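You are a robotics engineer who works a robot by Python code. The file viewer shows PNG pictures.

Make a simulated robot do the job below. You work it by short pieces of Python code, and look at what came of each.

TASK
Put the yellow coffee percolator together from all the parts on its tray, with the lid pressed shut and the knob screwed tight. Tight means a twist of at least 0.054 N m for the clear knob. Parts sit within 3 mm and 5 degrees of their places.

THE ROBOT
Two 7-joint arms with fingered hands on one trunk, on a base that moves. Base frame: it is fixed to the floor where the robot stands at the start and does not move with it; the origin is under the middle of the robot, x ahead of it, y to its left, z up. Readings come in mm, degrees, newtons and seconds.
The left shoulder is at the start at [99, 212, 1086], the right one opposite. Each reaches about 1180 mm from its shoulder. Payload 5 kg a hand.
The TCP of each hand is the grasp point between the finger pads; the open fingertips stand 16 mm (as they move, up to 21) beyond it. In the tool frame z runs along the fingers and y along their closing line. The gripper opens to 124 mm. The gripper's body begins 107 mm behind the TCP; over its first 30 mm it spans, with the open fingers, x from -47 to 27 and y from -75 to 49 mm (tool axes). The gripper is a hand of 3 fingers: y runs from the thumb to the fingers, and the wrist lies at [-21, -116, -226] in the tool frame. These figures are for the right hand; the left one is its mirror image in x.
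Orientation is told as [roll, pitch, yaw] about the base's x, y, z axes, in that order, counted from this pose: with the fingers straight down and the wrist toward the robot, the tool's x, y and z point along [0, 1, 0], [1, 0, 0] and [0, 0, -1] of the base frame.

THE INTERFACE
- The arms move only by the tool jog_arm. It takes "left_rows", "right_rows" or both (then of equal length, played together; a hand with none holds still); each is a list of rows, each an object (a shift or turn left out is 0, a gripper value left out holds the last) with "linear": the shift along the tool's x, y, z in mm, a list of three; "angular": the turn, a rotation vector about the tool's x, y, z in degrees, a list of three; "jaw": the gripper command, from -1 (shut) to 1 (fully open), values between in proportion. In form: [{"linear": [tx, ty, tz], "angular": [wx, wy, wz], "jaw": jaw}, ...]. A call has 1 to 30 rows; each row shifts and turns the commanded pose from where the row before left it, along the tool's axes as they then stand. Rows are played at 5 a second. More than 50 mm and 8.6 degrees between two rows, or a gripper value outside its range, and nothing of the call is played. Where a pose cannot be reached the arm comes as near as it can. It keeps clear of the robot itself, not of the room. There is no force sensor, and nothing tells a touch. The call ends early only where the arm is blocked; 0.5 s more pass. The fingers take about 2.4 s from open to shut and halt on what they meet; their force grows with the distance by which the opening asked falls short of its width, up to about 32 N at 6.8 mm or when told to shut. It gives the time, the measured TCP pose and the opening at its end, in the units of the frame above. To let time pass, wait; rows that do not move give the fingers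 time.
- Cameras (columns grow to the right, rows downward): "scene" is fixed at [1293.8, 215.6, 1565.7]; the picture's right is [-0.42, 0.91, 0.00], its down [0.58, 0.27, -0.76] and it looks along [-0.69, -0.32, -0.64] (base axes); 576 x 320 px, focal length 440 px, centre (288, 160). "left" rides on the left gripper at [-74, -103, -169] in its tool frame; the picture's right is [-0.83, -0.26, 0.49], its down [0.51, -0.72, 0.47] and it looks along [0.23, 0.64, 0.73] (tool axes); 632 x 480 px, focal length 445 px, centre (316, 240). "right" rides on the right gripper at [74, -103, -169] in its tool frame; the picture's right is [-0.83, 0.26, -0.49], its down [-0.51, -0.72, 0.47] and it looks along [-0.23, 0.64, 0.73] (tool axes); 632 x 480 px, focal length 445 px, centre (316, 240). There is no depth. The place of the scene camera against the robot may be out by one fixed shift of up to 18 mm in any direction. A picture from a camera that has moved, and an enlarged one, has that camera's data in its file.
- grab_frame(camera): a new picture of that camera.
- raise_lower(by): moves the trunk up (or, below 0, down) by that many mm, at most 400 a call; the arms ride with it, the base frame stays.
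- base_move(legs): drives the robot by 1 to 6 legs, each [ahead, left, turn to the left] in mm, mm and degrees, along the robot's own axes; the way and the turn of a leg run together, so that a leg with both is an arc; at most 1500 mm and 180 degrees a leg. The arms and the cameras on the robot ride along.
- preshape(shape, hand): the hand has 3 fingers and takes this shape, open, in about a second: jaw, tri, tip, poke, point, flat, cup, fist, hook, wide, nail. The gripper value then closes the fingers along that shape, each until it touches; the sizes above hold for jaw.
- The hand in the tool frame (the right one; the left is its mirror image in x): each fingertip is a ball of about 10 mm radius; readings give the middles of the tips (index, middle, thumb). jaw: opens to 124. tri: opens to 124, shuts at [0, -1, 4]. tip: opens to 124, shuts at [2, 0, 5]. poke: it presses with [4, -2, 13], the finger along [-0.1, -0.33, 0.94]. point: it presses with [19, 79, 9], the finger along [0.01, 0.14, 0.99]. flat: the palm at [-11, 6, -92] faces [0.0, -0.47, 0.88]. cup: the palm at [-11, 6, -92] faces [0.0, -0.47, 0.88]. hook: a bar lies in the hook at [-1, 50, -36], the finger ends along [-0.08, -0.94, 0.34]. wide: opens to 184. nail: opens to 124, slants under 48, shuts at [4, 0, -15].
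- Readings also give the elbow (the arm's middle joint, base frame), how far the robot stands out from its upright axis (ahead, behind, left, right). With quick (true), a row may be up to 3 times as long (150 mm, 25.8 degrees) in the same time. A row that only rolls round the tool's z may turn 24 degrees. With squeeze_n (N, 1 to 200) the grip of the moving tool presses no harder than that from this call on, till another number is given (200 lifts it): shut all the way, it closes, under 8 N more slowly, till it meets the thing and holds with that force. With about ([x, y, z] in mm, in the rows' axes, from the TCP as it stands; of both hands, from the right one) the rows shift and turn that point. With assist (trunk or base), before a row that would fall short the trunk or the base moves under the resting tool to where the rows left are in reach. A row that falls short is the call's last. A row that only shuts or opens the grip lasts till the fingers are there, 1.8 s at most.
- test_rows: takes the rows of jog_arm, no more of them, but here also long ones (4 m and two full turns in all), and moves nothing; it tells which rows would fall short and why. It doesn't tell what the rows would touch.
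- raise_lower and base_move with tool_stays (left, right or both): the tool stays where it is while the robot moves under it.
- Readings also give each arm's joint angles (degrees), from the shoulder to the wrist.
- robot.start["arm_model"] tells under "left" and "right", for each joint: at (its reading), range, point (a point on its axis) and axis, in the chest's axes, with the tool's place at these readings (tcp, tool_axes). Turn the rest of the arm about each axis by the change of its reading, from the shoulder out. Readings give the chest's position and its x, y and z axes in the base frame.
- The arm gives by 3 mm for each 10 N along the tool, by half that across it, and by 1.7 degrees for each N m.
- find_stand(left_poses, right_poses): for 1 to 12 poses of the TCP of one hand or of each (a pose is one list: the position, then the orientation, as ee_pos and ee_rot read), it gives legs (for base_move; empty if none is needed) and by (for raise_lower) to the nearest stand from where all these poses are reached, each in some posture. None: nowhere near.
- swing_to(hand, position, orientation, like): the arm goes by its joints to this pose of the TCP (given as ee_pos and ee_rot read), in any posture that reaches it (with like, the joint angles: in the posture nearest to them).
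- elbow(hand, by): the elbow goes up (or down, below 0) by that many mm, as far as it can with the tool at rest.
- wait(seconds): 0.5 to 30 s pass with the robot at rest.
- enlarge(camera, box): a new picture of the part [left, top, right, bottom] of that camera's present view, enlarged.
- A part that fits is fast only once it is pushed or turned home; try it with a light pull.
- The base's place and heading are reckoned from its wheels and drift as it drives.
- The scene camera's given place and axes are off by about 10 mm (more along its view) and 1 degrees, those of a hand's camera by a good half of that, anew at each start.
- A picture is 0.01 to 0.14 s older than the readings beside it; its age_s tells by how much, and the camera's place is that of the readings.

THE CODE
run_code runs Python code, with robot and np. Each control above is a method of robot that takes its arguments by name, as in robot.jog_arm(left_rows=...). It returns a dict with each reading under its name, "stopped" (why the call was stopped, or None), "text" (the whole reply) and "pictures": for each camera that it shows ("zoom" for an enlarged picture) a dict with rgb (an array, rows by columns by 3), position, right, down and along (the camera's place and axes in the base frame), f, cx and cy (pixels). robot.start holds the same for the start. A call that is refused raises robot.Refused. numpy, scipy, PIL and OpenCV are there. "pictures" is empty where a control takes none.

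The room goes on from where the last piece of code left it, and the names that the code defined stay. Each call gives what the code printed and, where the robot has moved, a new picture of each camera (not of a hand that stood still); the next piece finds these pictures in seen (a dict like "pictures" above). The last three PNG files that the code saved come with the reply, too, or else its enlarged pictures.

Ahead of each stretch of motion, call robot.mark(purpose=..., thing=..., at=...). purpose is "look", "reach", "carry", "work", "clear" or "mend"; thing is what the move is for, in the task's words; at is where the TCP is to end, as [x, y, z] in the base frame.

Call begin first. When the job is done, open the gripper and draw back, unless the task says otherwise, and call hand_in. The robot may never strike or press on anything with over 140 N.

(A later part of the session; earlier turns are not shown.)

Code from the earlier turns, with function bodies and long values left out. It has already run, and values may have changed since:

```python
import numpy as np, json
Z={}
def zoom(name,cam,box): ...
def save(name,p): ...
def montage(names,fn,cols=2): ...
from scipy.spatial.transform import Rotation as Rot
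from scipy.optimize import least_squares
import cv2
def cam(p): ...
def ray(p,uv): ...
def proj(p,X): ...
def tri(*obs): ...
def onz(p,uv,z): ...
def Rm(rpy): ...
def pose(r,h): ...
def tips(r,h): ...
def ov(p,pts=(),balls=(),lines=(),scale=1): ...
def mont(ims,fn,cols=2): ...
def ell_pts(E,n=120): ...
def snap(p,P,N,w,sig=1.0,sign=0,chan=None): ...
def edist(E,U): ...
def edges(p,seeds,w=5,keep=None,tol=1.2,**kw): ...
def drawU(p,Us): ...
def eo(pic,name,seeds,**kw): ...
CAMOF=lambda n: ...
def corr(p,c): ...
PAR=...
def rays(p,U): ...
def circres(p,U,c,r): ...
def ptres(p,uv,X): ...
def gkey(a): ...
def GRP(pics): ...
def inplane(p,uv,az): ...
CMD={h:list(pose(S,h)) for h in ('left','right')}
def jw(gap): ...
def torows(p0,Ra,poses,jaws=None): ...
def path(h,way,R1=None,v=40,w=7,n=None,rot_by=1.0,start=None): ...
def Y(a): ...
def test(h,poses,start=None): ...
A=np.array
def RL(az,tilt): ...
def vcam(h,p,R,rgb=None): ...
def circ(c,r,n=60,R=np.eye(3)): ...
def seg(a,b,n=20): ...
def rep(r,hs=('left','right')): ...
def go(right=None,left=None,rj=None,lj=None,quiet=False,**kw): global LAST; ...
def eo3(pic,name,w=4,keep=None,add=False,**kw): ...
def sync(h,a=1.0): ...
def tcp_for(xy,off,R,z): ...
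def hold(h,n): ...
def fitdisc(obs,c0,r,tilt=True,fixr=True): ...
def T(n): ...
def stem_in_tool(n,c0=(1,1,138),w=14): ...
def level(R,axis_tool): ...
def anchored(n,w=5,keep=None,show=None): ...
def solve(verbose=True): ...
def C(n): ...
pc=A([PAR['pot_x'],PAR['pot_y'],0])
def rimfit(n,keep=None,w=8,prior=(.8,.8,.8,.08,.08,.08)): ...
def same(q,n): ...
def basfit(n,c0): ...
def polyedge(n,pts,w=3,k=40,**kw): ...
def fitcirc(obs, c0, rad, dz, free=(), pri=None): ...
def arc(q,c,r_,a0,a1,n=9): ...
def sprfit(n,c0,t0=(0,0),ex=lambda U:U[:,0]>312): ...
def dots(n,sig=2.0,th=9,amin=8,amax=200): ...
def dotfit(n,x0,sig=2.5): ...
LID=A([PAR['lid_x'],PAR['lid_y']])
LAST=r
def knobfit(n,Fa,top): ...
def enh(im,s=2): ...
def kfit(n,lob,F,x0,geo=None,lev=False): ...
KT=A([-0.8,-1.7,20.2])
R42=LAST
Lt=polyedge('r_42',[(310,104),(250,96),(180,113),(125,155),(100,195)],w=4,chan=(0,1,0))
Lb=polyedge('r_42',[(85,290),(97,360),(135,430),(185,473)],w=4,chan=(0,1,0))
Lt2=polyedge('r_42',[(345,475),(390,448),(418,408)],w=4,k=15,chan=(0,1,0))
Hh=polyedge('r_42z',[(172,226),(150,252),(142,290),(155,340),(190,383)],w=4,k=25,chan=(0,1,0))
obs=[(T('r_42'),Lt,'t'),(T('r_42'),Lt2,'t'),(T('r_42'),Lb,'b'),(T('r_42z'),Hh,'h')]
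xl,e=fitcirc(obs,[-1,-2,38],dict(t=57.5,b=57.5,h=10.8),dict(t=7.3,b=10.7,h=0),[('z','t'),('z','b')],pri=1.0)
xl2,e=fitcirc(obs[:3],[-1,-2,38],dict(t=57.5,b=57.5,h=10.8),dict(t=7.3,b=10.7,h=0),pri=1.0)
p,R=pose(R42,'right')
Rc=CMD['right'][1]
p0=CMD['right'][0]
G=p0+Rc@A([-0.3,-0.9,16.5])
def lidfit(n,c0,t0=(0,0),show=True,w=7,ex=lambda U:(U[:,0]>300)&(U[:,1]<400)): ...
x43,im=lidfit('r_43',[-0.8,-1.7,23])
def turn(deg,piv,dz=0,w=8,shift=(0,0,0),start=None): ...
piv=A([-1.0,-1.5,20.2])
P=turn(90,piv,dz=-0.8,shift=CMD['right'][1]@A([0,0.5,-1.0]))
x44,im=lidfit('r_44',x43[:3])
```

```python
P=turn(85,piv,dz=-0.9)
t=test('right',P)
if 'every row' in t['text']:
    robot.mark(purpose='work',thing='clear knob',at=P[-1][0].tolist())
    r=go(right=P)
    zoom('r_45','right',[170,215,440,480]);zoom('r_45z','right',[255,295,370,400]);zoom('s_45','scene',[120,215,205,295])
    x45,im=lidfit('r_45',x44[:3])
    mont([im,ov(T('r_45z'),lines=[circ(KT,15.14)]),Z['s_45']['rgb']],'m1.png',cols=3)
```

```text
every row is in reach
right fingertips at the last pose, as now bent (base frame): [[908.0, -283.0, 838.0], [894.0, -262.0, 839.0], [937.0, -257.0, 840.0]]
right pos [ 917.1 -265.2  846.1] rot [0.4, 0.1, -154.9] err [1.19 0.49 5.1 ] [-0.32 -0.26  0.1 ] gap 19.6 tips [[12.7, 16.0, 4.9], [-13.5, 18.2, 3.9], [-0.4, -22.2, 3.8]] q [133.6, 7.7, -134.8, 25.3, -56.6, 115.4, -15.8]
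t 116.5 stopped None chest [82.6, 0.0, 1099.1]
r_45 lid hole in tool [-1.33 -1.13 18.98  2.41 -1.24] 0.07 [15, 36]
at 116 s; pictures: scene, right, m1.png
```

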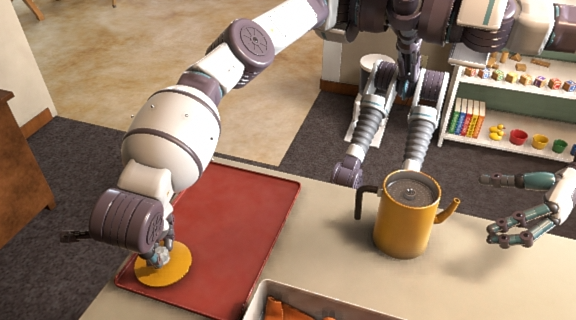

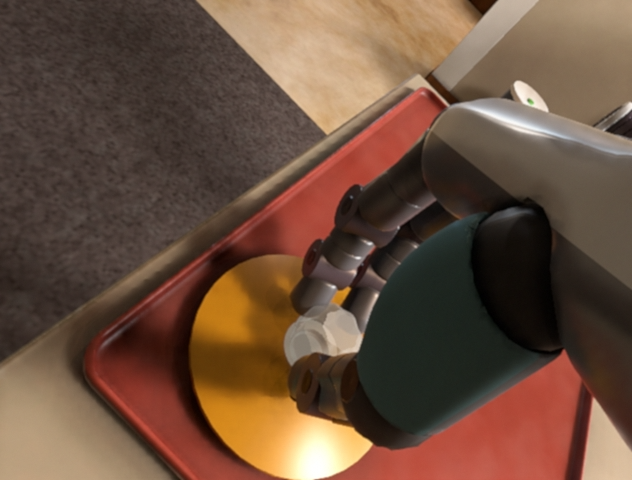

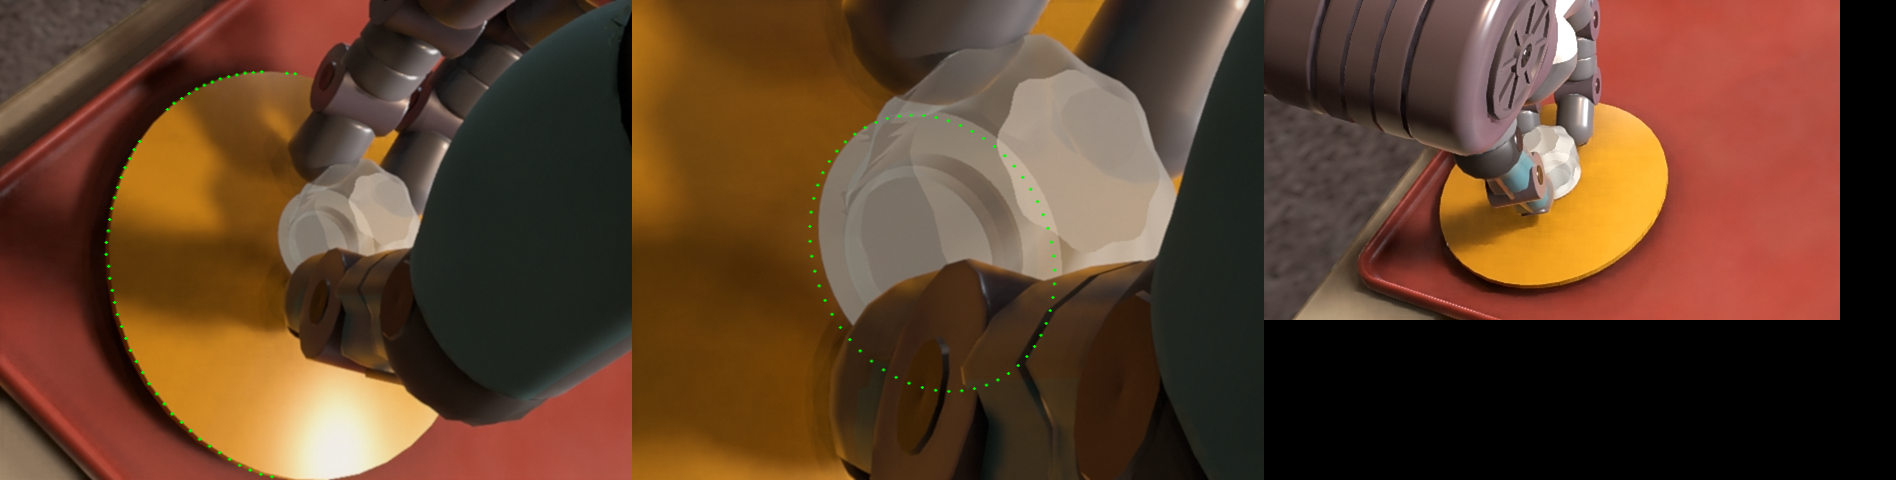

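```python
def lidfit(n,c0,t0=(0,0),w=6,ex=lambda U:(U[:,0]>300)&(U[:,1]<415),pri=.5,q=None):
    q=q or T(n);x=np.r_[c0,t0]
    for ww in (w,3):
        R=Rot.from_rotvec(np.radians([x[3],x[4],0])).as_matrix();o=cam(q)[0];obs=[]
        for k,dz,sg in (('t',8.1,-1),('b',10.5,1)):
            s=np.linspace(0,2*np.pi,120,endpoint=False);nn=np.c_[np.cos(s),np.sin(s),0*s]@R.T;X=x[:3]+R@[0,0,dz]+57.5*nn
            P=proj(q,X);Tn=np.roll(P,-1,0)-np.roll(P,1,0);N=np.c_[Tn[:,1],-Tn[:,0]];N/=np.linalg.norm(N,axis=1)[:,None];N*=np.sign(((P-P.mean(0))*N).sum(1))[:,None]
            U,ok=snap(Z[n],P,N,ww,sign=-1,chan=(0,1,-.5));ok&=(sg*((o-X)*nn).sum(1)>8)&~ex(U)
            obs.append((q,U[ok],k))
        x,e=fitcirc(obs,x[:3],dict(t=57.5,b=57.5),dict(t=8.1,b=10.5),pri=pri)
    print(n,'lid hole in tool',x,e,[len(o[1]) for o in obs]);return x,drawU(Z[n],[o[1] for o in obs])
def flz(n):
    # height of the knob in the hand from the flange's near edge, its axis taken along the tool's z
    F=polyedge(n,[(210,150),(188,185),(180,235),(190,285),(208,315)],w=12,k=30,chan=(0,0,1));return F
ims=[]
for a,b in (('r_42','r_42z'),('r_43','r_43z'),('r_44','r_44z'),('r_45','r_45z')):
    x,im=lidfit(a,[-1.2,-1.2,{'r_42':38.6,'r_43':26.2,'r_44':24.8,'r_45':23}[a]]);F=flz(b)
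    s=least_squares(lambda z:circres(T(b),F,A([KT[0],KT[1],z[0]]),15.14),[20.]);print('   flange z',s.x,'gap',x[2]-s.x[0]);ims+=[im,drawU(Z[b],[F])]
x45=x
mont(ims[4:],'m1.png')
```

```text
r_42 lid hole in tool [-1.17 -2.21 38.63 -0.05 -0.38] 0.06 [30, 32]
   flange z [20.55] gap 18.08379108213084
r_43 lid hole in tool [-1.25 -0.78 26.31  0.04 -0.46] 0.07 [30, 33]
   flange z [20.21] gap 6.098643897533215
r_44 lid hole in tool [-1.63 -0.79 24.84 -0.08  0.08] 0.06 [29, 35]
   flange z [19.4] gap 5.43523565646257
r_45 lid hole in tool [-2.04  0.15 23.02  1.02  0.47] 0.06 [29, 36]
   flange z [18.13] gap 4.893658462529089
at 116 s; pictures: m1.png
```

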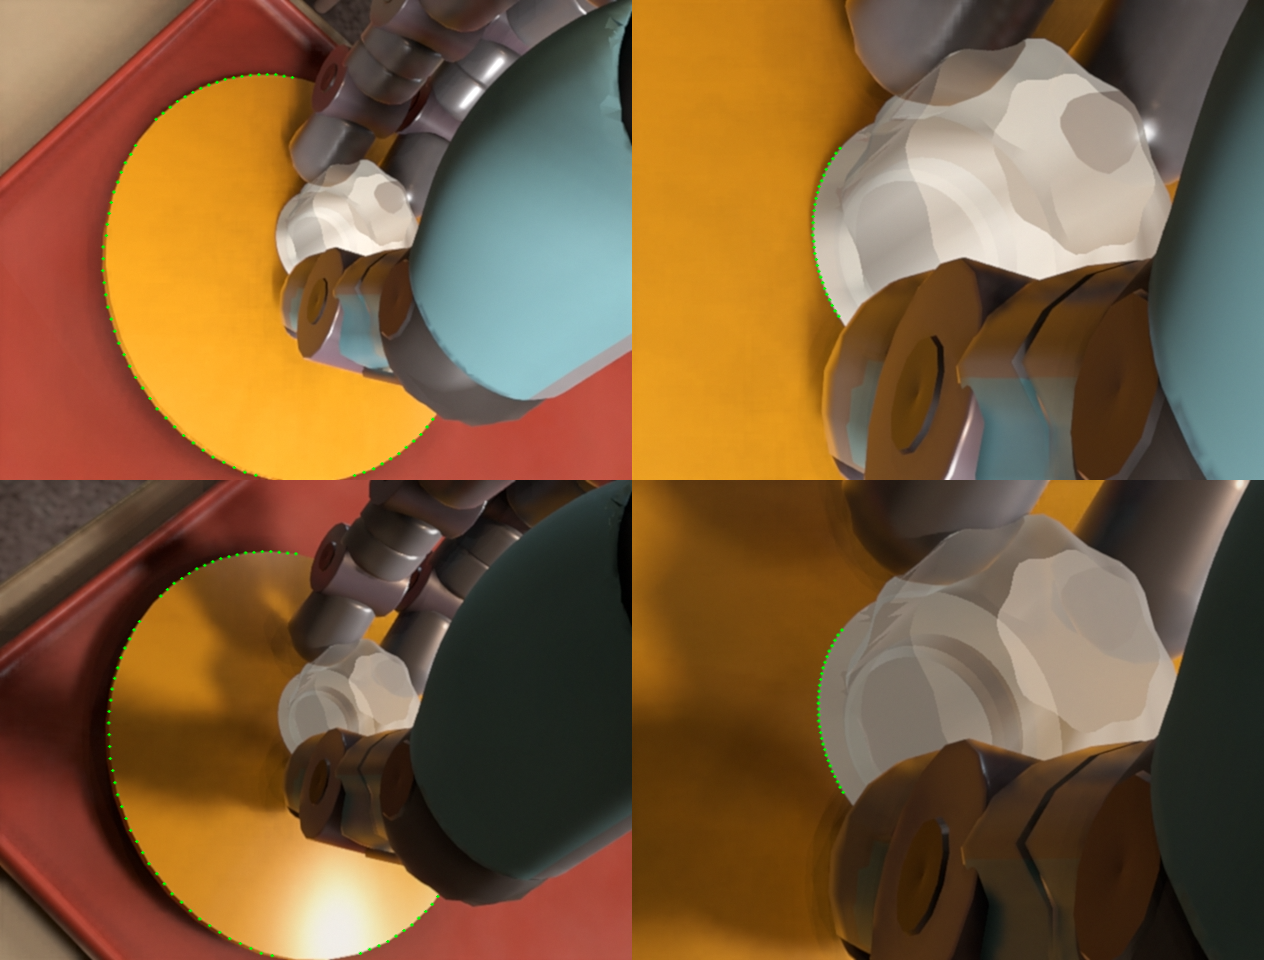

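```python
def gapfit(x,b,F=None):
    R=Rot.from_rotvec(np.radians([x[3],x[4],0])).as_matrix();q=T(b);p=dict(q);o,M=cam(q);p['position']=R.T@(o-x[:3]);p['right'],p['down'],p['along']=M@R
    F=flz(b) if F is None else F;s=least_squares(lambda z:circres(p,F,A([0,0,-z[0]]),15.14),[4.]);return round(float(s.x[0]),2),round(float(np.abs(s.fun).mean()),2)
for a,b,z in (('r_43','r_43z',26.2),('r_44','r_44z',24.8),('r_45','r_45z',23)):
    x,_=lidfit(a,[-1.2,-.8,z]);print(gapfit(x,b))
G=CMD['right'][0]+[0,0,12]
robot.mark(purpose='work',thing='clear knob',at=G.tolist())
r=go(right=path('right',[G],n=4))
zoom('r_46','right',[170,215,440,480]);zoom('r_46z','right',[255,295,370,400]);zoom('s_46','scene',[120,215,205,295])
x46,im=lidfit('r_46',x45[:3]+[0,0,2],w=10);print(gapfit(x46,'r_46z'))
mont([im,Z['r_46z']['rgb'],Z['s_46']['rgb']],'m1.png',cols=3)
```

```text
r_43 lid hole in tool [-1.25 -0.78 26.3   0.05 -0.49] 0.07 [30, 33]
(4.66, 0.06)
r_44 lid hole in tool [-1.63 -0.8  24.82 -0.09  0.07] 0.06 [29, 35]
(3.18, 0.11)
r_45 lid hole in tool [-2.02  0.14 23.03  1.09  0.51] 0.07 [29, 36]
(0.93, 0.02)
right pos [ 916.4 -264.9  854.5] rot [0.4, 0.0, -154.8] err [0.49 0.79 1.5 ] [-0.36 -0.17  0.2 ] gap 19.6 tips [[12.7, 16.0, 4.9], [-13.5, 18.2, 3.9], [-0.4, -22.2, 3.8]] q [134.6, 7.3, -137.7, 25.5, -54.0, 115.4, -16.5]
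t 117.5 stopped None chest [83.1, -0.4, 1099.2]
r_46 lid hole in tool [-1.74  0.12 23.47  1.31  0.43] 0.08 [29, 35]
(1.26, 0.06)
at 118 s; pictures: scene, right, m1.png
```

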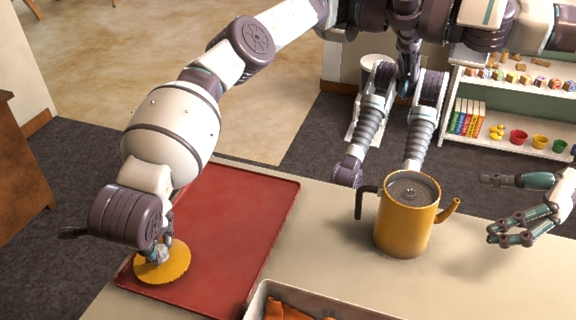

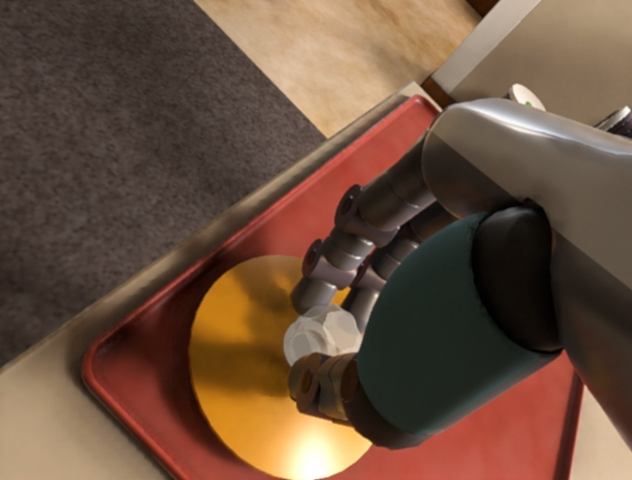

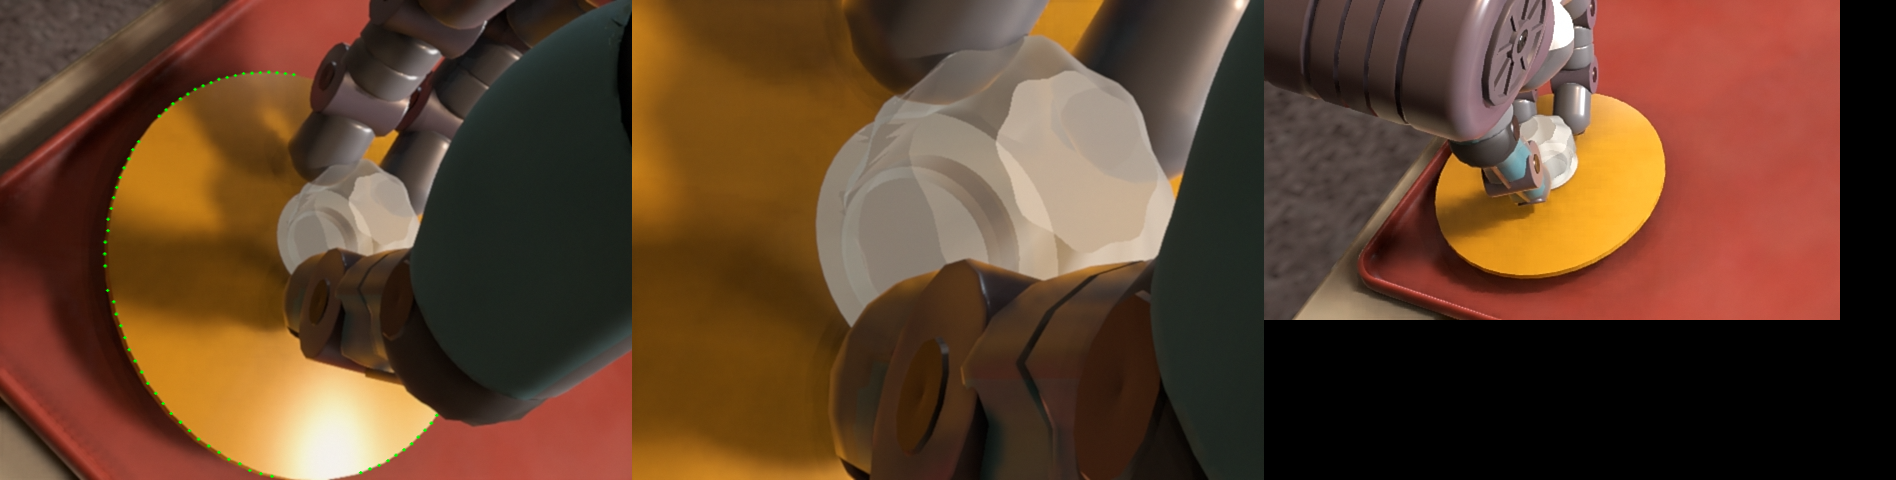

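```python
sync('right',0.5)
Rs=Rot.from_rotvec(np.radians([1.1,0.35,0])).as_matrix();HT=A([-1.7,0.0,23.5])
Rg=level(Y(35),Rs@[0,0,1]);G=pc+[0,0,965+18.3]-Rg@HT
p0,Ra=CMD['right']
Rz=lambda a:Rot.from_rotvec(np.radians([0,0,a])).as_matrix()
n=27;P=path('right',[p0+[-18,14,35],[800,-170,975],[690,10,1025],G+[6,-25,9],G],n=n)
k=np.arange(n)+.5;s=np.minimum(1,np.minimum(k,n-k)/2.2);s=np.cumsum(s)/s.sum()
rv=Rot.from_matrix(Ra.T@Rz(-190)@Rg).as_rotvec()
P=[(p,Rz(190*t)@Ra@Rot.from_rotvec(rv*t).as_matrix()) for (p,_),t in zip(P,s)]
rows=torows(*CMD['right'],P);print(max(np.linalg.norm(x['angular']) for x in rows),max(np.linalg.norm(x['linear']) for x in rows))
t=test('right',P)
if 'every row' in t['text']:
    robot.mark(purpose='carry',thing='lid with the clear knob',at=G.tolist())
    r=go(right=P);R47=LAST
    zoom('l_47','left',[420,200,632,440]);zoom('r_47','right',[170,215,440,480]);zoom('r_47z','right',[255,295,370,400]);zoom('s_47','scene',[360,135,470,215])
    x47,im=lidfit('r_47',x46[:3]);print(gapfit(x47,'r_47z'))
    mont([Z['l_47']['rgb'],im,Z['s_47']['rgb']],'m1.png',cols=3)
```

```text
7.651780447712807 24.094725273387116
every row is in reach
right fingertips at the last pose, as now bent (base frame): [[646.0, 182.0, 1003.0], [664.0, 163.0, 1004.0], [623.0, 150.0, 1004.0]]
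right pos [ 640.8  161.7 1008.3] rot [-0.3, -0.9, 34.7] err [ 1.18 -0.37  1.52] [-0.07  0.19 -0.3 ] gap 17.6 tips [[12.7, 16.0, 4.9], [-11.6, 19.7, 4.9], [0.5, -21.5, 3.8]] q [145.5, 23.0, -91.7, 114.6, -104.9, 68.5, -116.6]
t 123.4 stopped None chest [81.8, 0.8, 1098.4]
r_47 lid hole in tool [-0.44 -0.1  24.44  0.27 -0.36] 0.16 [25, 33]
(3.1, 0.19)
at 123 s; pictures: scene, right, m1.png
```

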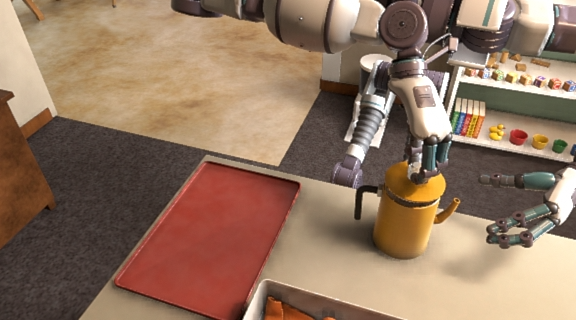

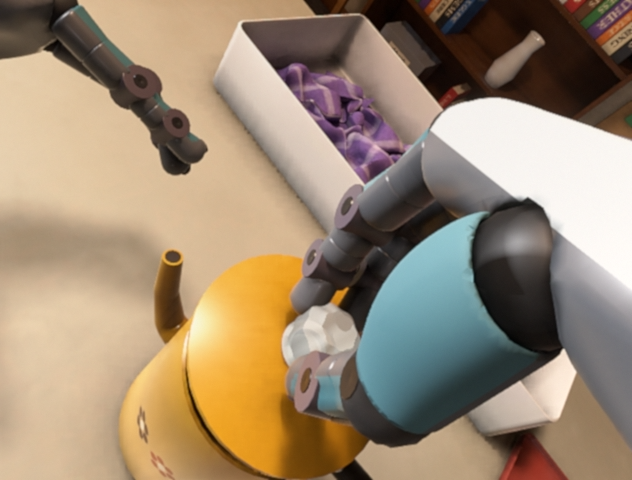

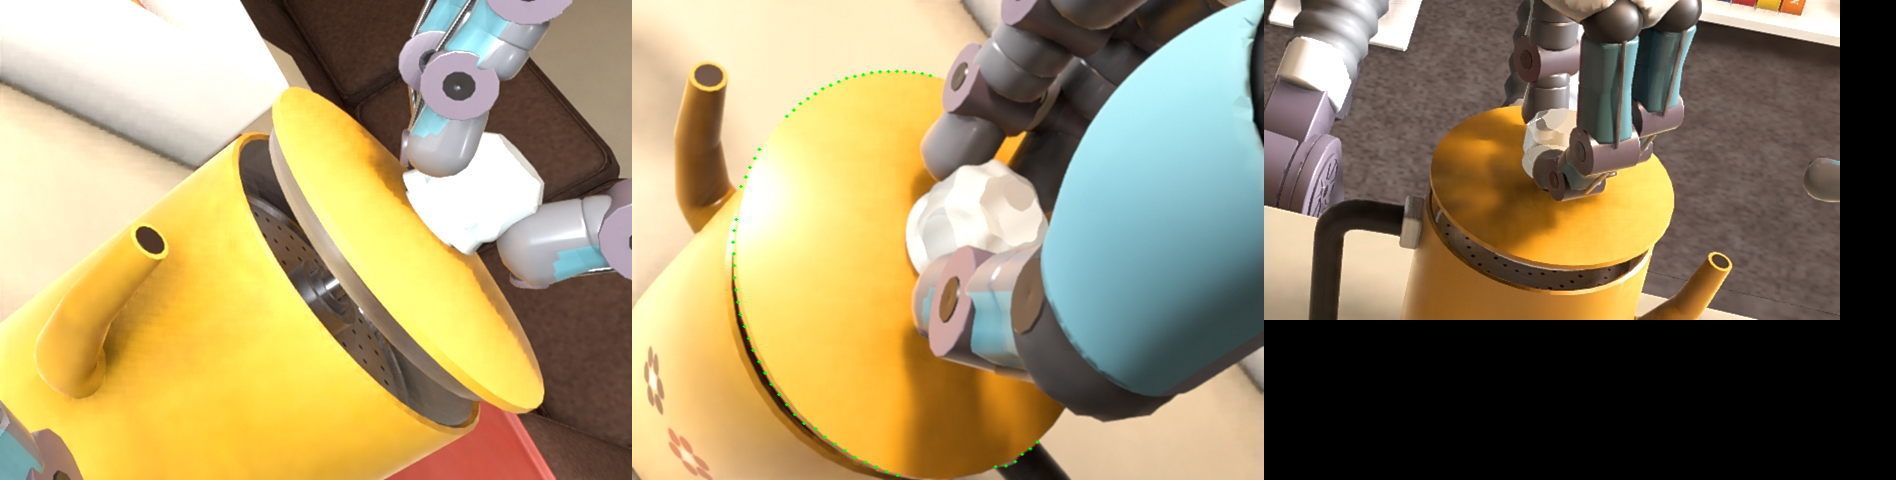

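```python
ql=rimfit('l_47',keep=lambda U:(U[:,0]<262)|(U[:,1]>U[:,0]*1.05-70));qs=same(rimfit('s_27',w=4),'s_47')
zoom('l_47b','left',[440,235,620,420]);qlb=same(ql,'l_47b')
Lb=polyedge('l_47',[(272,112),(279,155),(308,215),(360,285),(425,352),(485,400),(520,412)],w=4,chan=(.5,.5,-1))
Le=polyedge('l_47',[(273,105),(281,92),(295,87),(315,94)],w=3,k=10,chan=(.5,.5,-1));Le2=polyedge('l_47',[(524,413),(538,406),(544,390),(538,365)],w=3,k=10,chan=(.5,.5,-1))
Lk=polyedge('l_47',[(270,140),(278,178),(305,235),(350,295),(405,352),(450,388),(472,398)],w=3)
Sb=polyedge('s_47',[(170,185),(190,224),(235,255),(300,268),(360,258),(398,228)],w=3,chan=(.5,.5,-1))
St=np.r_[polyedge('s_47',[(250,106),(210,116),(180,137),(167,165)],w=3,k=15,chan=(.5,.5,-1)),polyedge('s_47',[(392,153),(404,172),(410,195)],w=3,k=10,chan=(.5,.5,-1))]
xx,e=fitcirc([(ql,Lb,'b'),(ql,Lk,'k'),(qs,Sb,'b'),(qs,St,'t')],[641,161,973],dict(b=57.5,t=57.5,k=51),dict(b=0,t=2.5,k=-8),[('r','k'),('z','k'),('z','t'),('r','b')]);print('side+scene',xx,e,xx[:3]-pc)
p,R=pose(R47,'right');print('hand cam + readings',p+R@(x47[:3]+[0,0,10.5])-pc,'normal',(R@Rot.from_rotvec(np.radians([x47[3],x47[4],0])).as_matrix())[:,2].round(3).tolist())
Rw=Rot.from_rotvec(np.radians([xx[3],xx[4],0])).as_matrix()
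mont([drawU(Z['l_47'],[Lb,Lk]),drawU(Z['s_47'],[Sb,St]),ov(qlb,lines=[circ(xx[:3],57.5+xx[8],R=Rw),circ(xx[:3]+[0,0,-8+xx[6]],51+xx[5],R=Rw),circ(pc+[0,0,955],51.9)])],'m1.png',cols=3)
```

```text
l_47 shift [-2.63  2.84  3.66 -0.2  -0.44  0.06] 66 0.13
s_27 shift [ 0.16 -0.82 -4.12 -0.05  0.06 -0.24] 105 0.08
side+scene [640.62 162.76 972.97   1.19  -0.25  -1.9    0.03   0.92  -0.8 ] 0.07 [ -0.43   1.95 972.97]
hand cam + readings [  0.48   0.63 973.37] normal [0.016, -0.003, -1.0]
at 123 s; pictures: m1.png
```

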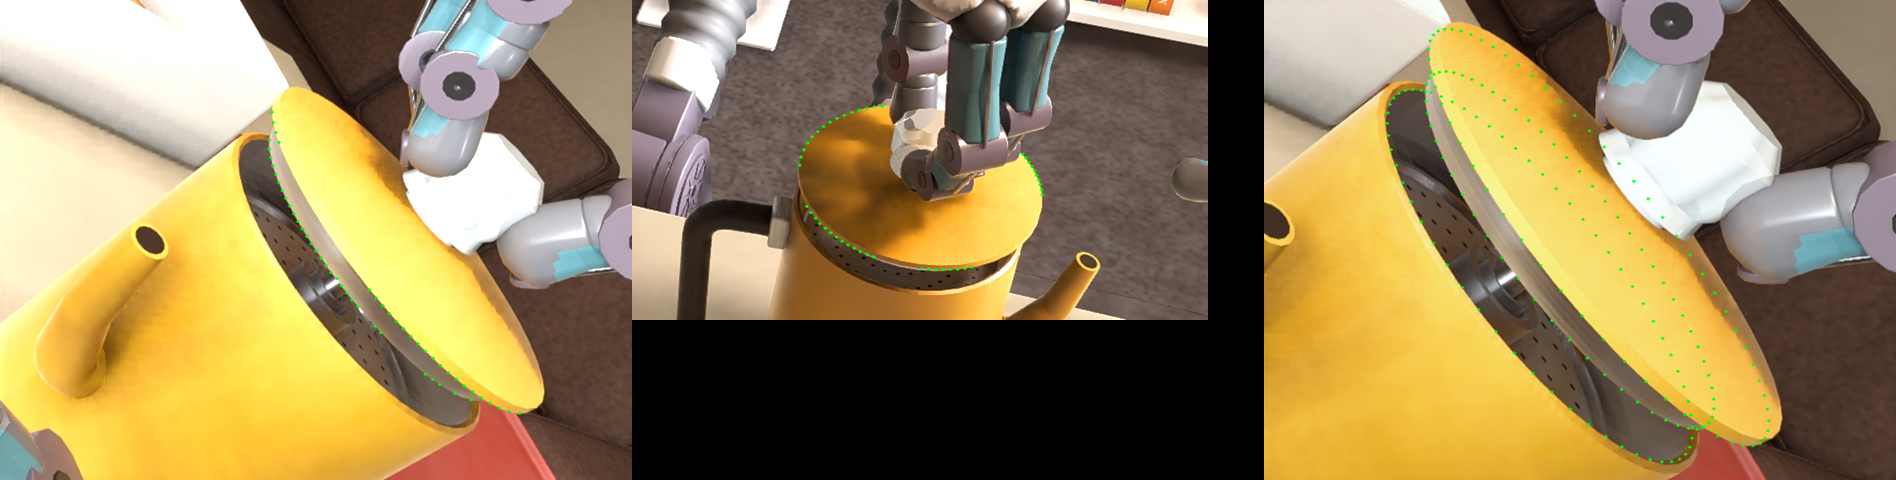

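```python
LB=A([-0.8,-0.1,34.9])
p0,Ra=CMD['right'];Rg=Rot.from_rotvec(np.radians([-0.6,0.4,0])).as_matrix()@Ra
c0=p0+Ra@LB
P=[(c0+d-Rg@LB,Rg) for d in A([[0.1,-0.8,-2],[0.1,-1.4,-6],[0.1,-1.4,-10],[0.1,-1.4,-13.5],[0.1,-1.4,-16.5],[0.1,-1.4,-19],[0.1,-1.4,-21]])]
Z47=pose(R47,'right')[0][2]-CMD['right'][0][2]
robot.mark(purpose='work',thing='lid',at=P[-1][0].tolist())
r=go(right=P);R48=LAST
zoom('l_48','left',[420,240,600,440]);zoom('r_48','right',[170,215,440,480]);zoom('s_48','scene',[365,155,461,215])
mont([Z[k]['rgb'] for k in ('l_48','r_48','s_48')],'m1.png',cols=3)
```

```text
right pos [642.5 160.9 990.1] rot [-0.6, -0.6, 34.8] err [ 2.53 -0.13  4.32] [ 0.11 -0.13 -0.21] gap 17.6 tips [[12.7, 16.0, 4.9], [-11.6, 19.7, 4.9], [0.5, -21.5, 3.8]] q [144.3, 22.8, -92.6, 114.9, -106.4, 68.4, -116.1]
t 125.2 stopped None chest [82.3, -1.0, 1097.6]
at 125 s; pictures: scene, right, m1.png
```

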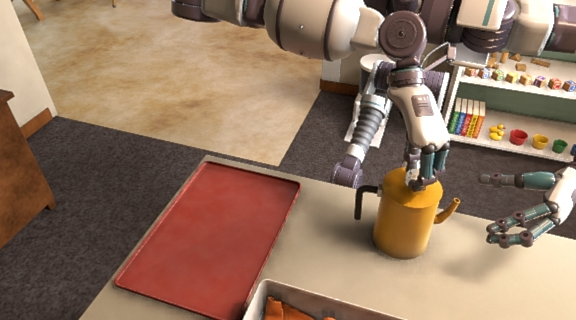

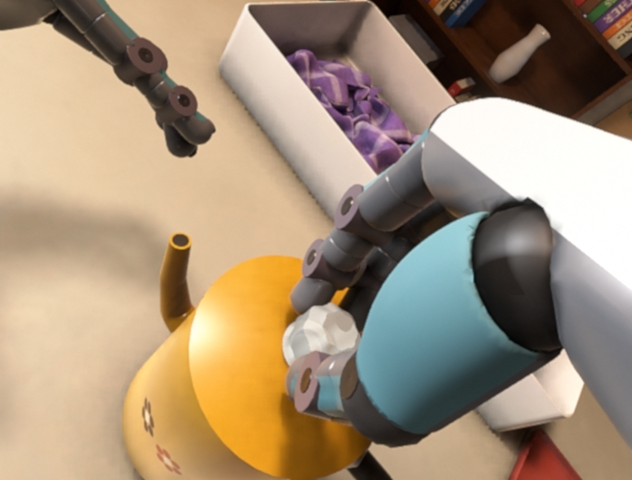

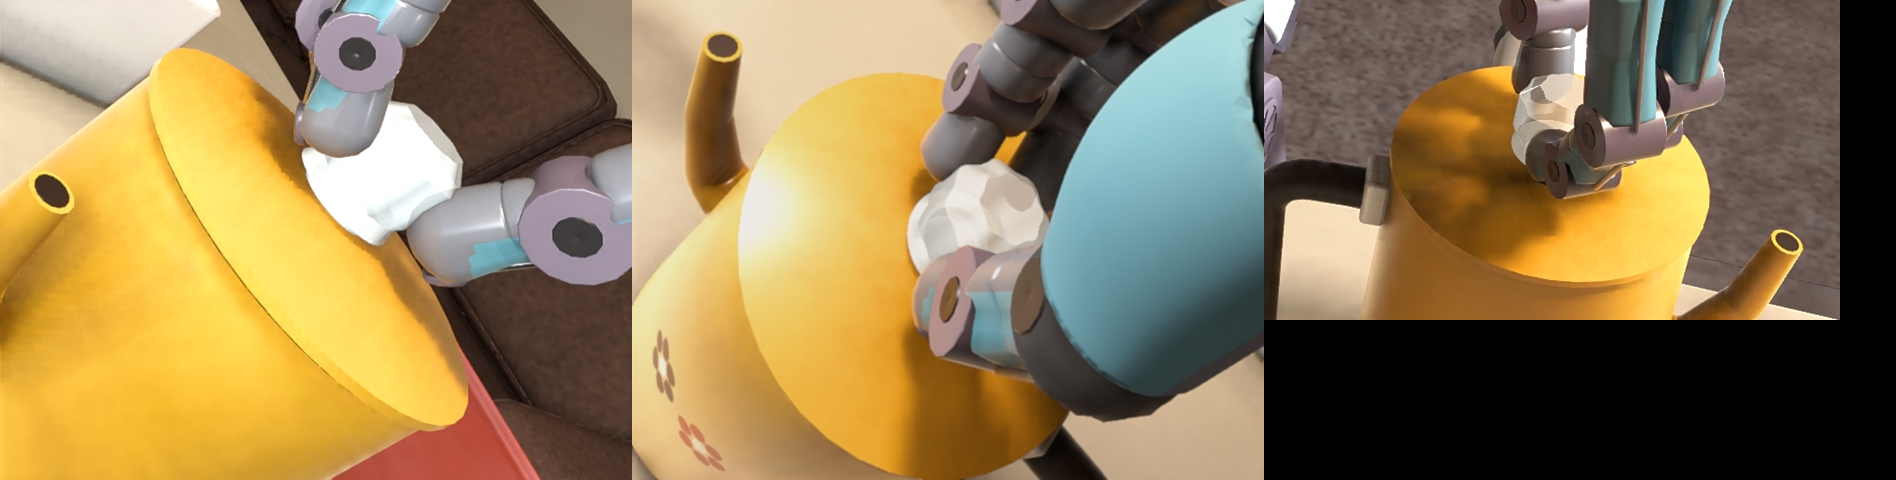

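```python
def seam(tag,q0):
    n='l_seam'+tag;zoom(n,'left',[440,280,546,360]);n2='l_lid'+tag;zoom(n2,'left',[420,240,600,440]);return n,n2
n,n2=seam('48',ql)
q=same(ql,'l_48')
Lb=polyedge('l_48',[(150,90),(158,140),(187,200),(235,272),(300,345),(365,400),(420,429)],w=3,sign=1)
Ls=np.r_[polyedge('l_48',[(151,78),(160,58),(180,48),(205,55),(240,75)],w=3,k=15,chan=(.5,.5,-1)),polyedge('l_48',[(430,430),(455,422),(468,398),(462,362)],w=3,k=15,chan=(.5,.5,-1))]
xx,e=fitcirc([(q,Lb,'b')],[641,161,956],dict(b=56.7),dict(b=0),pri=.3);print(xx,e)
s=least_squares(lambda z:circres(q,Lb,pc+[0,0,z[0]],56.9),[956.]);print(s.x)
mont([Z[n]['rgb'],ov(q,lines=[circ(pc+[0,0,955],56.9)])],'m1.png')
```

```text
[642.69 158.99 954.54  -0.19   0.07] 0.02
[955.6]
at 125 s; pictures: m1.png
```

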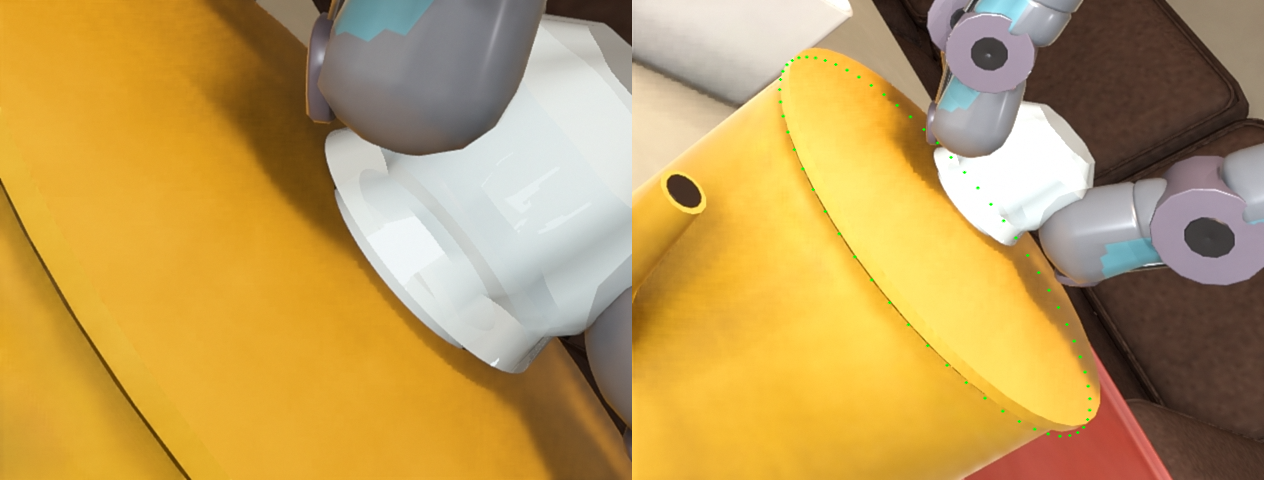

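```python
G=CMD['right'][0]+[0,0,-5]
robot.mark(purpose='work',thing='lid',at=G.tolist())
r=go(right=path('right',[G],n=3),squeeze_n=18);R49=LAST
n,n2=seam('49',ql);zoom('r_49','right',[170,215,440,480])
mont([Z['l_seam48']['rgb'],Z[n]['rgb'],Z[n2]['rgb'],Z['r_49']['rgb']],'m1.png')
```

```text
right pos [641.3 161.2 989.4] rot [-0.6, -0.7, 34.8] err [1.33 0.17 8.62] [ 0.17 -0.22 -0.21] gap 17.9 tips [[12.0, 14.5, 4.6], [-12.1, 18.9, 3.9], [0.2, -20.7, 3.6]] q [144.2, 22.7, -92.6, 115.0, -106.7, 68.3, -116.0]
t 125.9 stopped None chest [81.9, -1.3, 1097.6]
at 126 s; pictures: scene, m1.png
```

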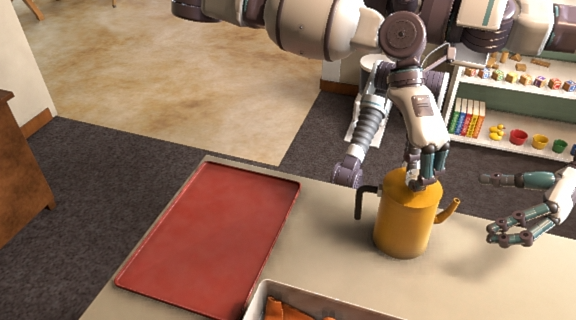

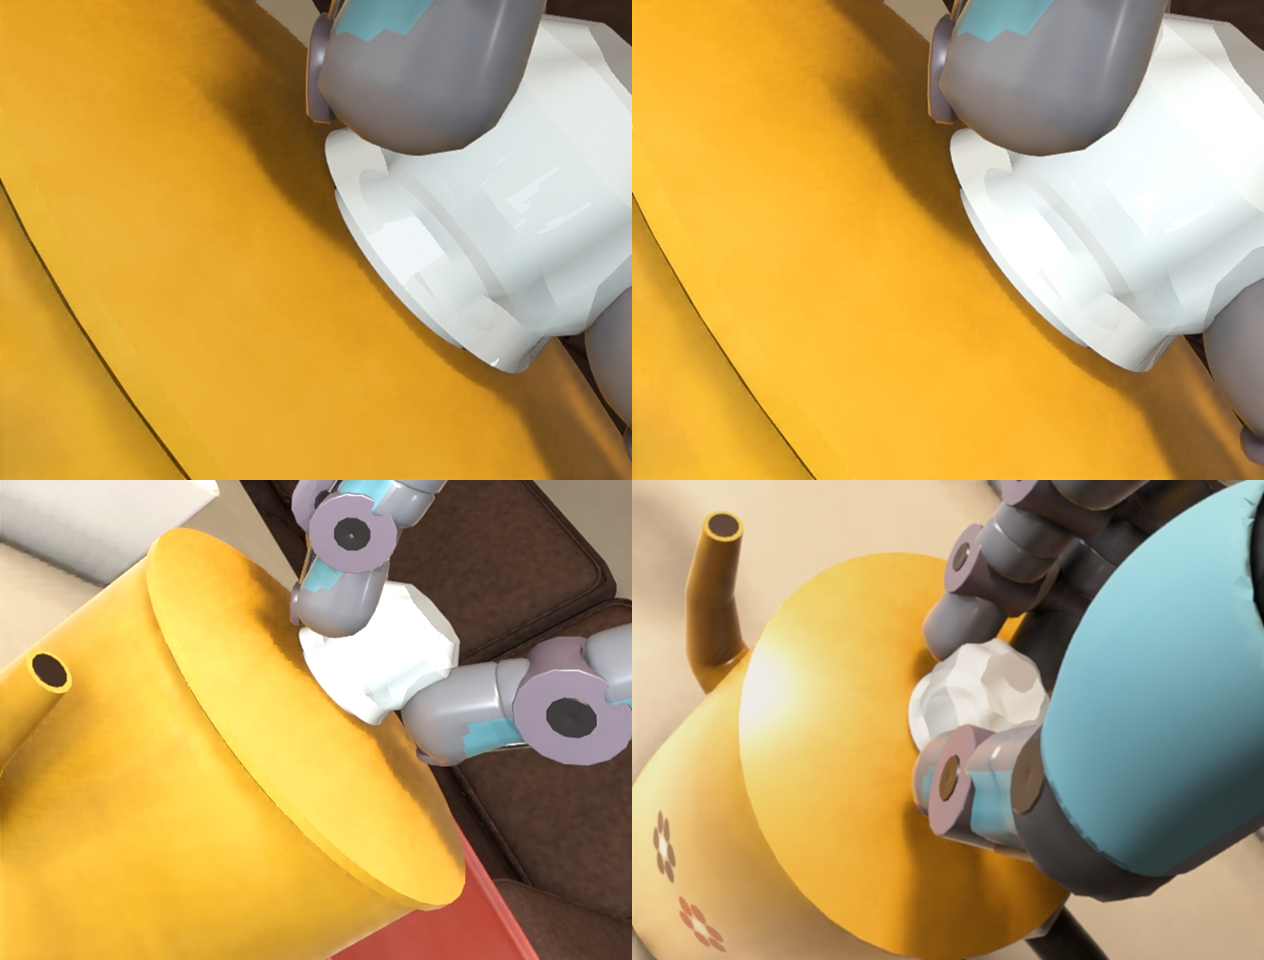

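```python
G=CMD['right'][0].copy();G[2]=990.8
robot.mark(purpose='work',thing='lid',at=G.tolist())
r=go(right=path('right',[G],n=4));R50=LAST
n,n2=seam('50',ql);zoom('s_50','scene',[350,160,470,270])
mont([Z['l_seam49']['rgb'],Z[n]['rgb'],Z[n2]['rgb'],Z['s_50']['rgb']],'m1.png')
```

```text
right pos [641.8 161.  991.7] rot [-0.6, -0.5, 34.8] err [ 1.83 -0.03  0.9 ] [ 0.05 -0.05 -0.21] gap 17.1 tips [[12.0, 14.5, 4.6], [-12.4, 19.2, 4.7], [0.2, -20.7, 3.6]] q [144.3, 22.8, -92.4, 114.9, -106.2, 68.6, -116.3]
t 127.2 stopped None chest [82.2, -0.1, 1098.2]
at 127 s; pictures: scene, m1.png
```

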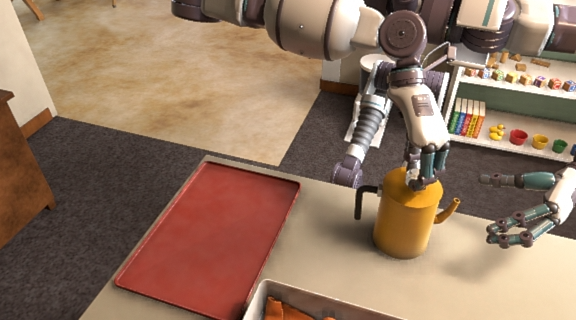

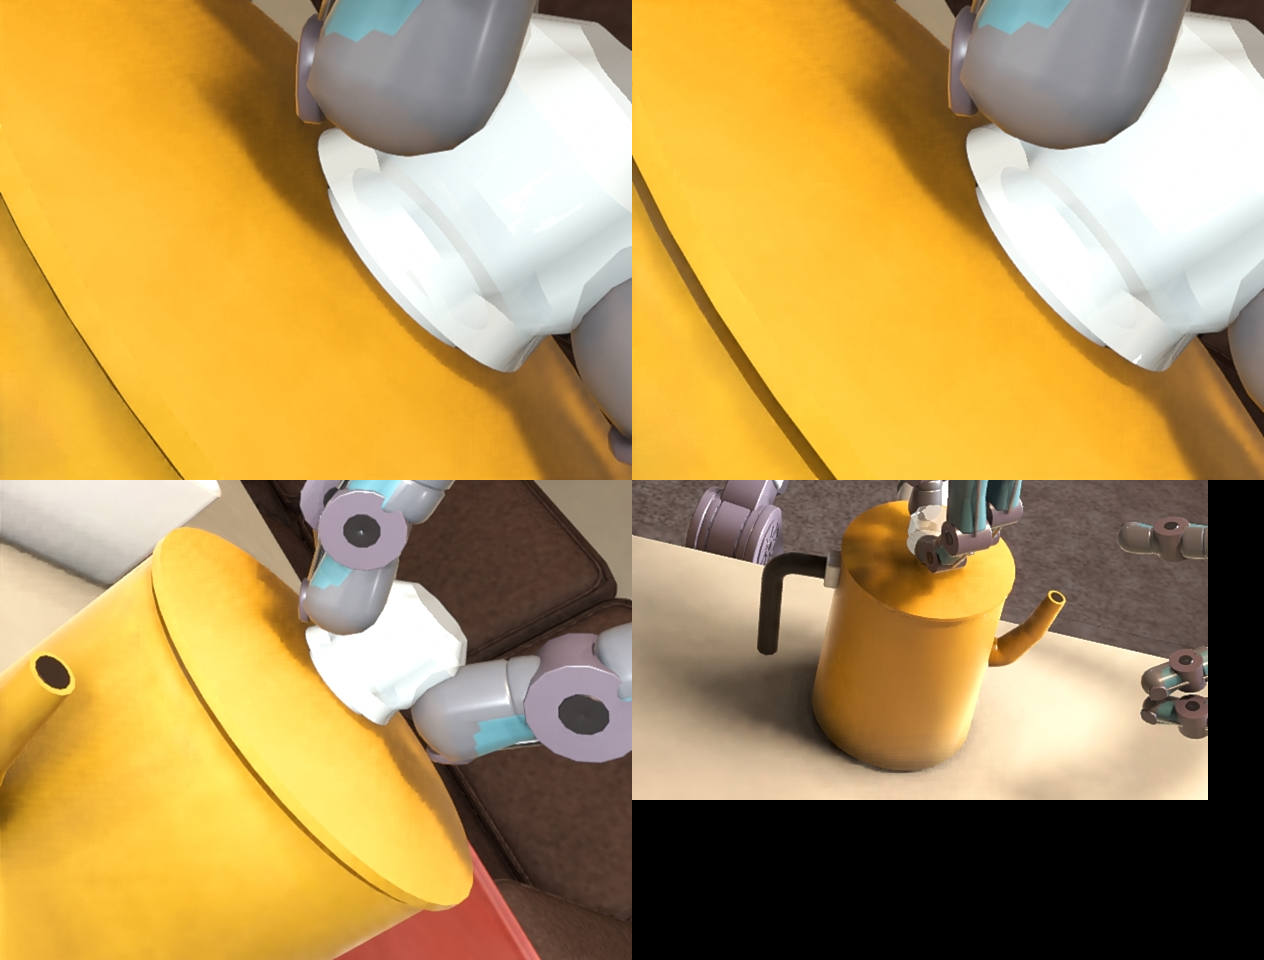

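```python
G=CMD['right'][0]+[0,0,3]
robot.mark(purpose='work',thing='lid',at=G.tolist())
r=go(right=path('right',[G],n=2));R51=LAST
n,n2=seam('51',ql);zoom('s_51','scene',[350,160,470,270])
mont([Z['l_seam50']['rgb'],Z[n]['rgb'],Z[n2]['rgb'],Z['s_51']['rgb']],'m1.png')
```

```text
right pos [639.7 162.  994.2] rot [-0.5, -0.5, 34.8] err [-0.27  0.97  0.4 ] [ 0.13  0.01 -0.21] gap 17.3 tips [[12.5, 15.7, 4.8], [-12.4, 19.2, 4.7], [0.2, -20.7, 3.6]] q [144.5, 22.8, -92.1, 114.7, -105.9, 68.7, -116.4]
t 127.8 stopped None chest [82.1, -0.1, 1098.3]
at 128 s; pictures: scene, right, m1.png
```

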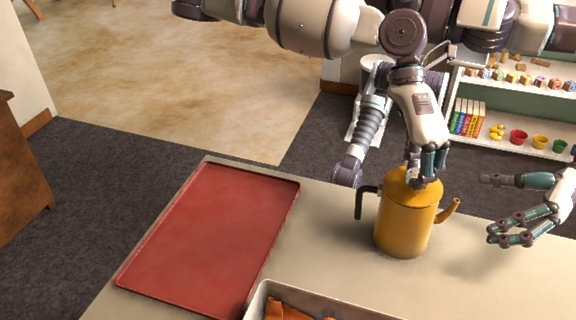

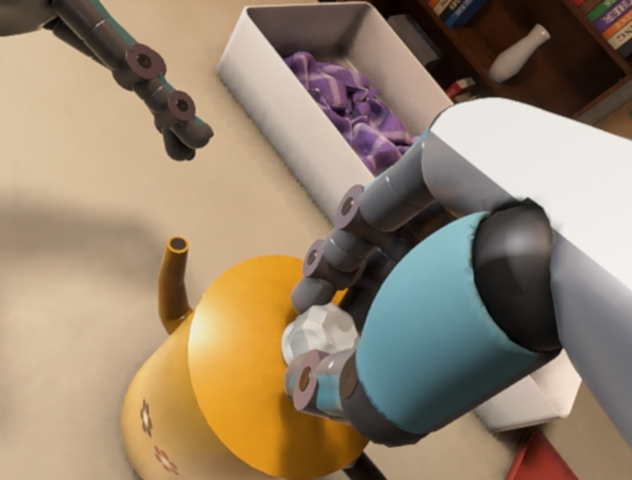

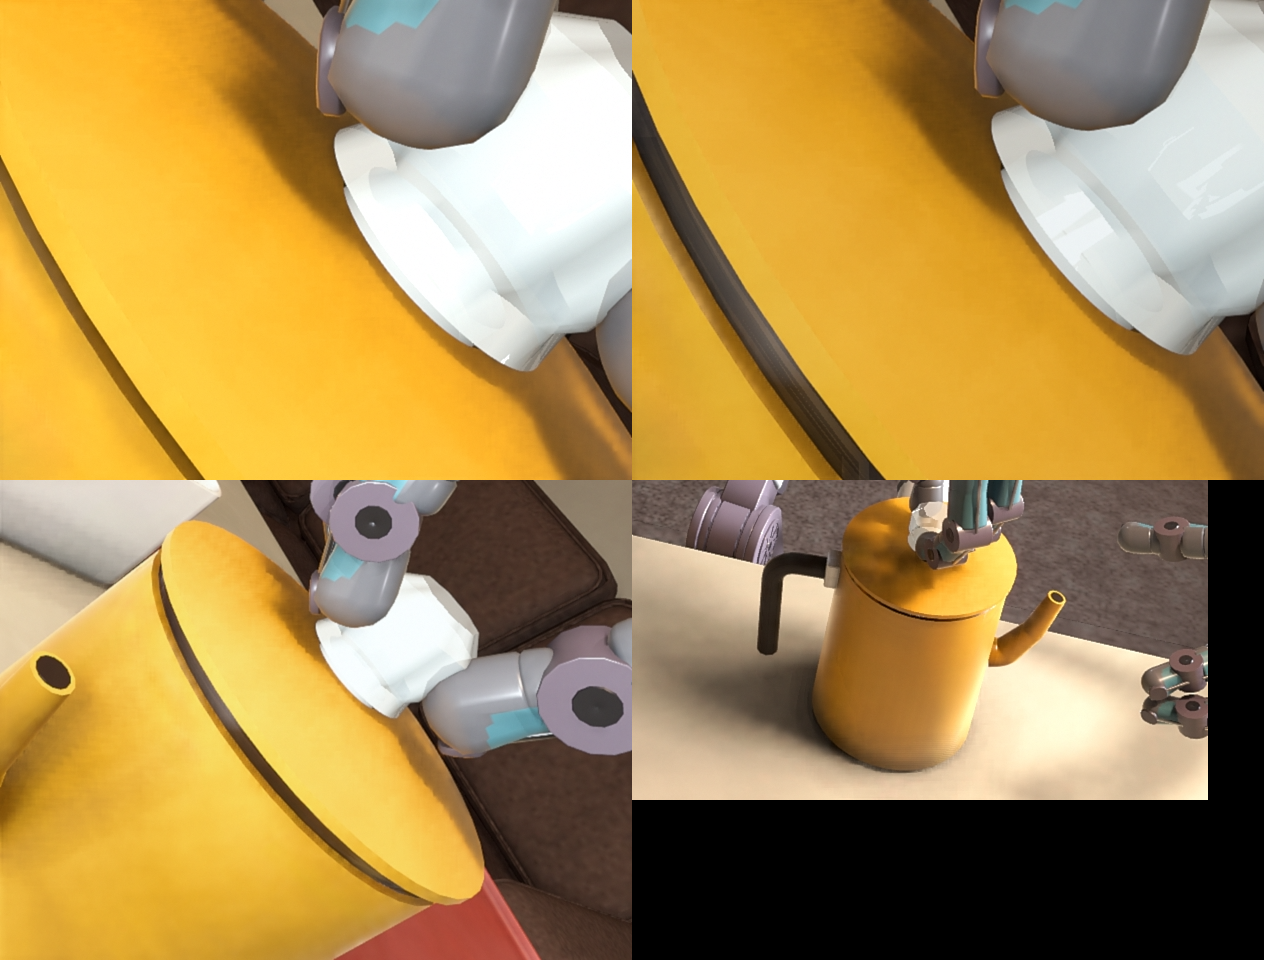

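```python
zoom('s_pot51','scene',[340,160,480,265]);zoom('s_pot51b','scene',[385,185,481,260]);zoom('s_51z','scene',[365,155,461,215]);zoom('r_51','right',[140,200,440,480]);zoom('l_51','left',[330,250,590,450])
def tmatch(a,b,box,m=14):
    A_=cv2.cvtColor(np.asarray(Z[a]['rgb']).astype(np.uint8),cv2.COLOR_RGB2GRAY).astype(np.float32);B=cv2.cvtColor(np.asarray(Z[b]['rgb']).astype(np.uint8),cv2.COLOR_RGB2GRAY).astype(np.float32)
    l,t,r_,bt=box;M=cv2.matchTemplate(B[t-m:bt+m,l-m:r_+m],A_[t:bt,l:r_],cv2.TM_CCOEFF_NORMED);y,x=np.unravel_index(M.argmax(),M.shape)
    sub=lambda u,v,w:0.5*(u-w)/(u-2*v+w)
    return np.round([x-m+sub(*M[y,x-1:x+2]),y-m+sub(*M[y-1:y+2,x])],2),round(float(M.max()),2)
print('handle',tmatch('s_pot','s_pot51',(112,70,175,190)),'spout',tmatch('s_pot3','s_pot51b',(345,45,410,125)),'foot',tmatch('s_pot','s_pot51',(170,220,345,304)))
mont([Z[k]['rgb'] for k in ('s_51z','r_51','l_51')],'m1.png',cols=3)
```

```text
handle (array([ 0.01, -0.18]), 0.97) spout (array([-0.11,  0.01]), 0.96) foot (array([ 0.4, -0.1]), 1.0)
at 128 s; pictures: m1.png
```

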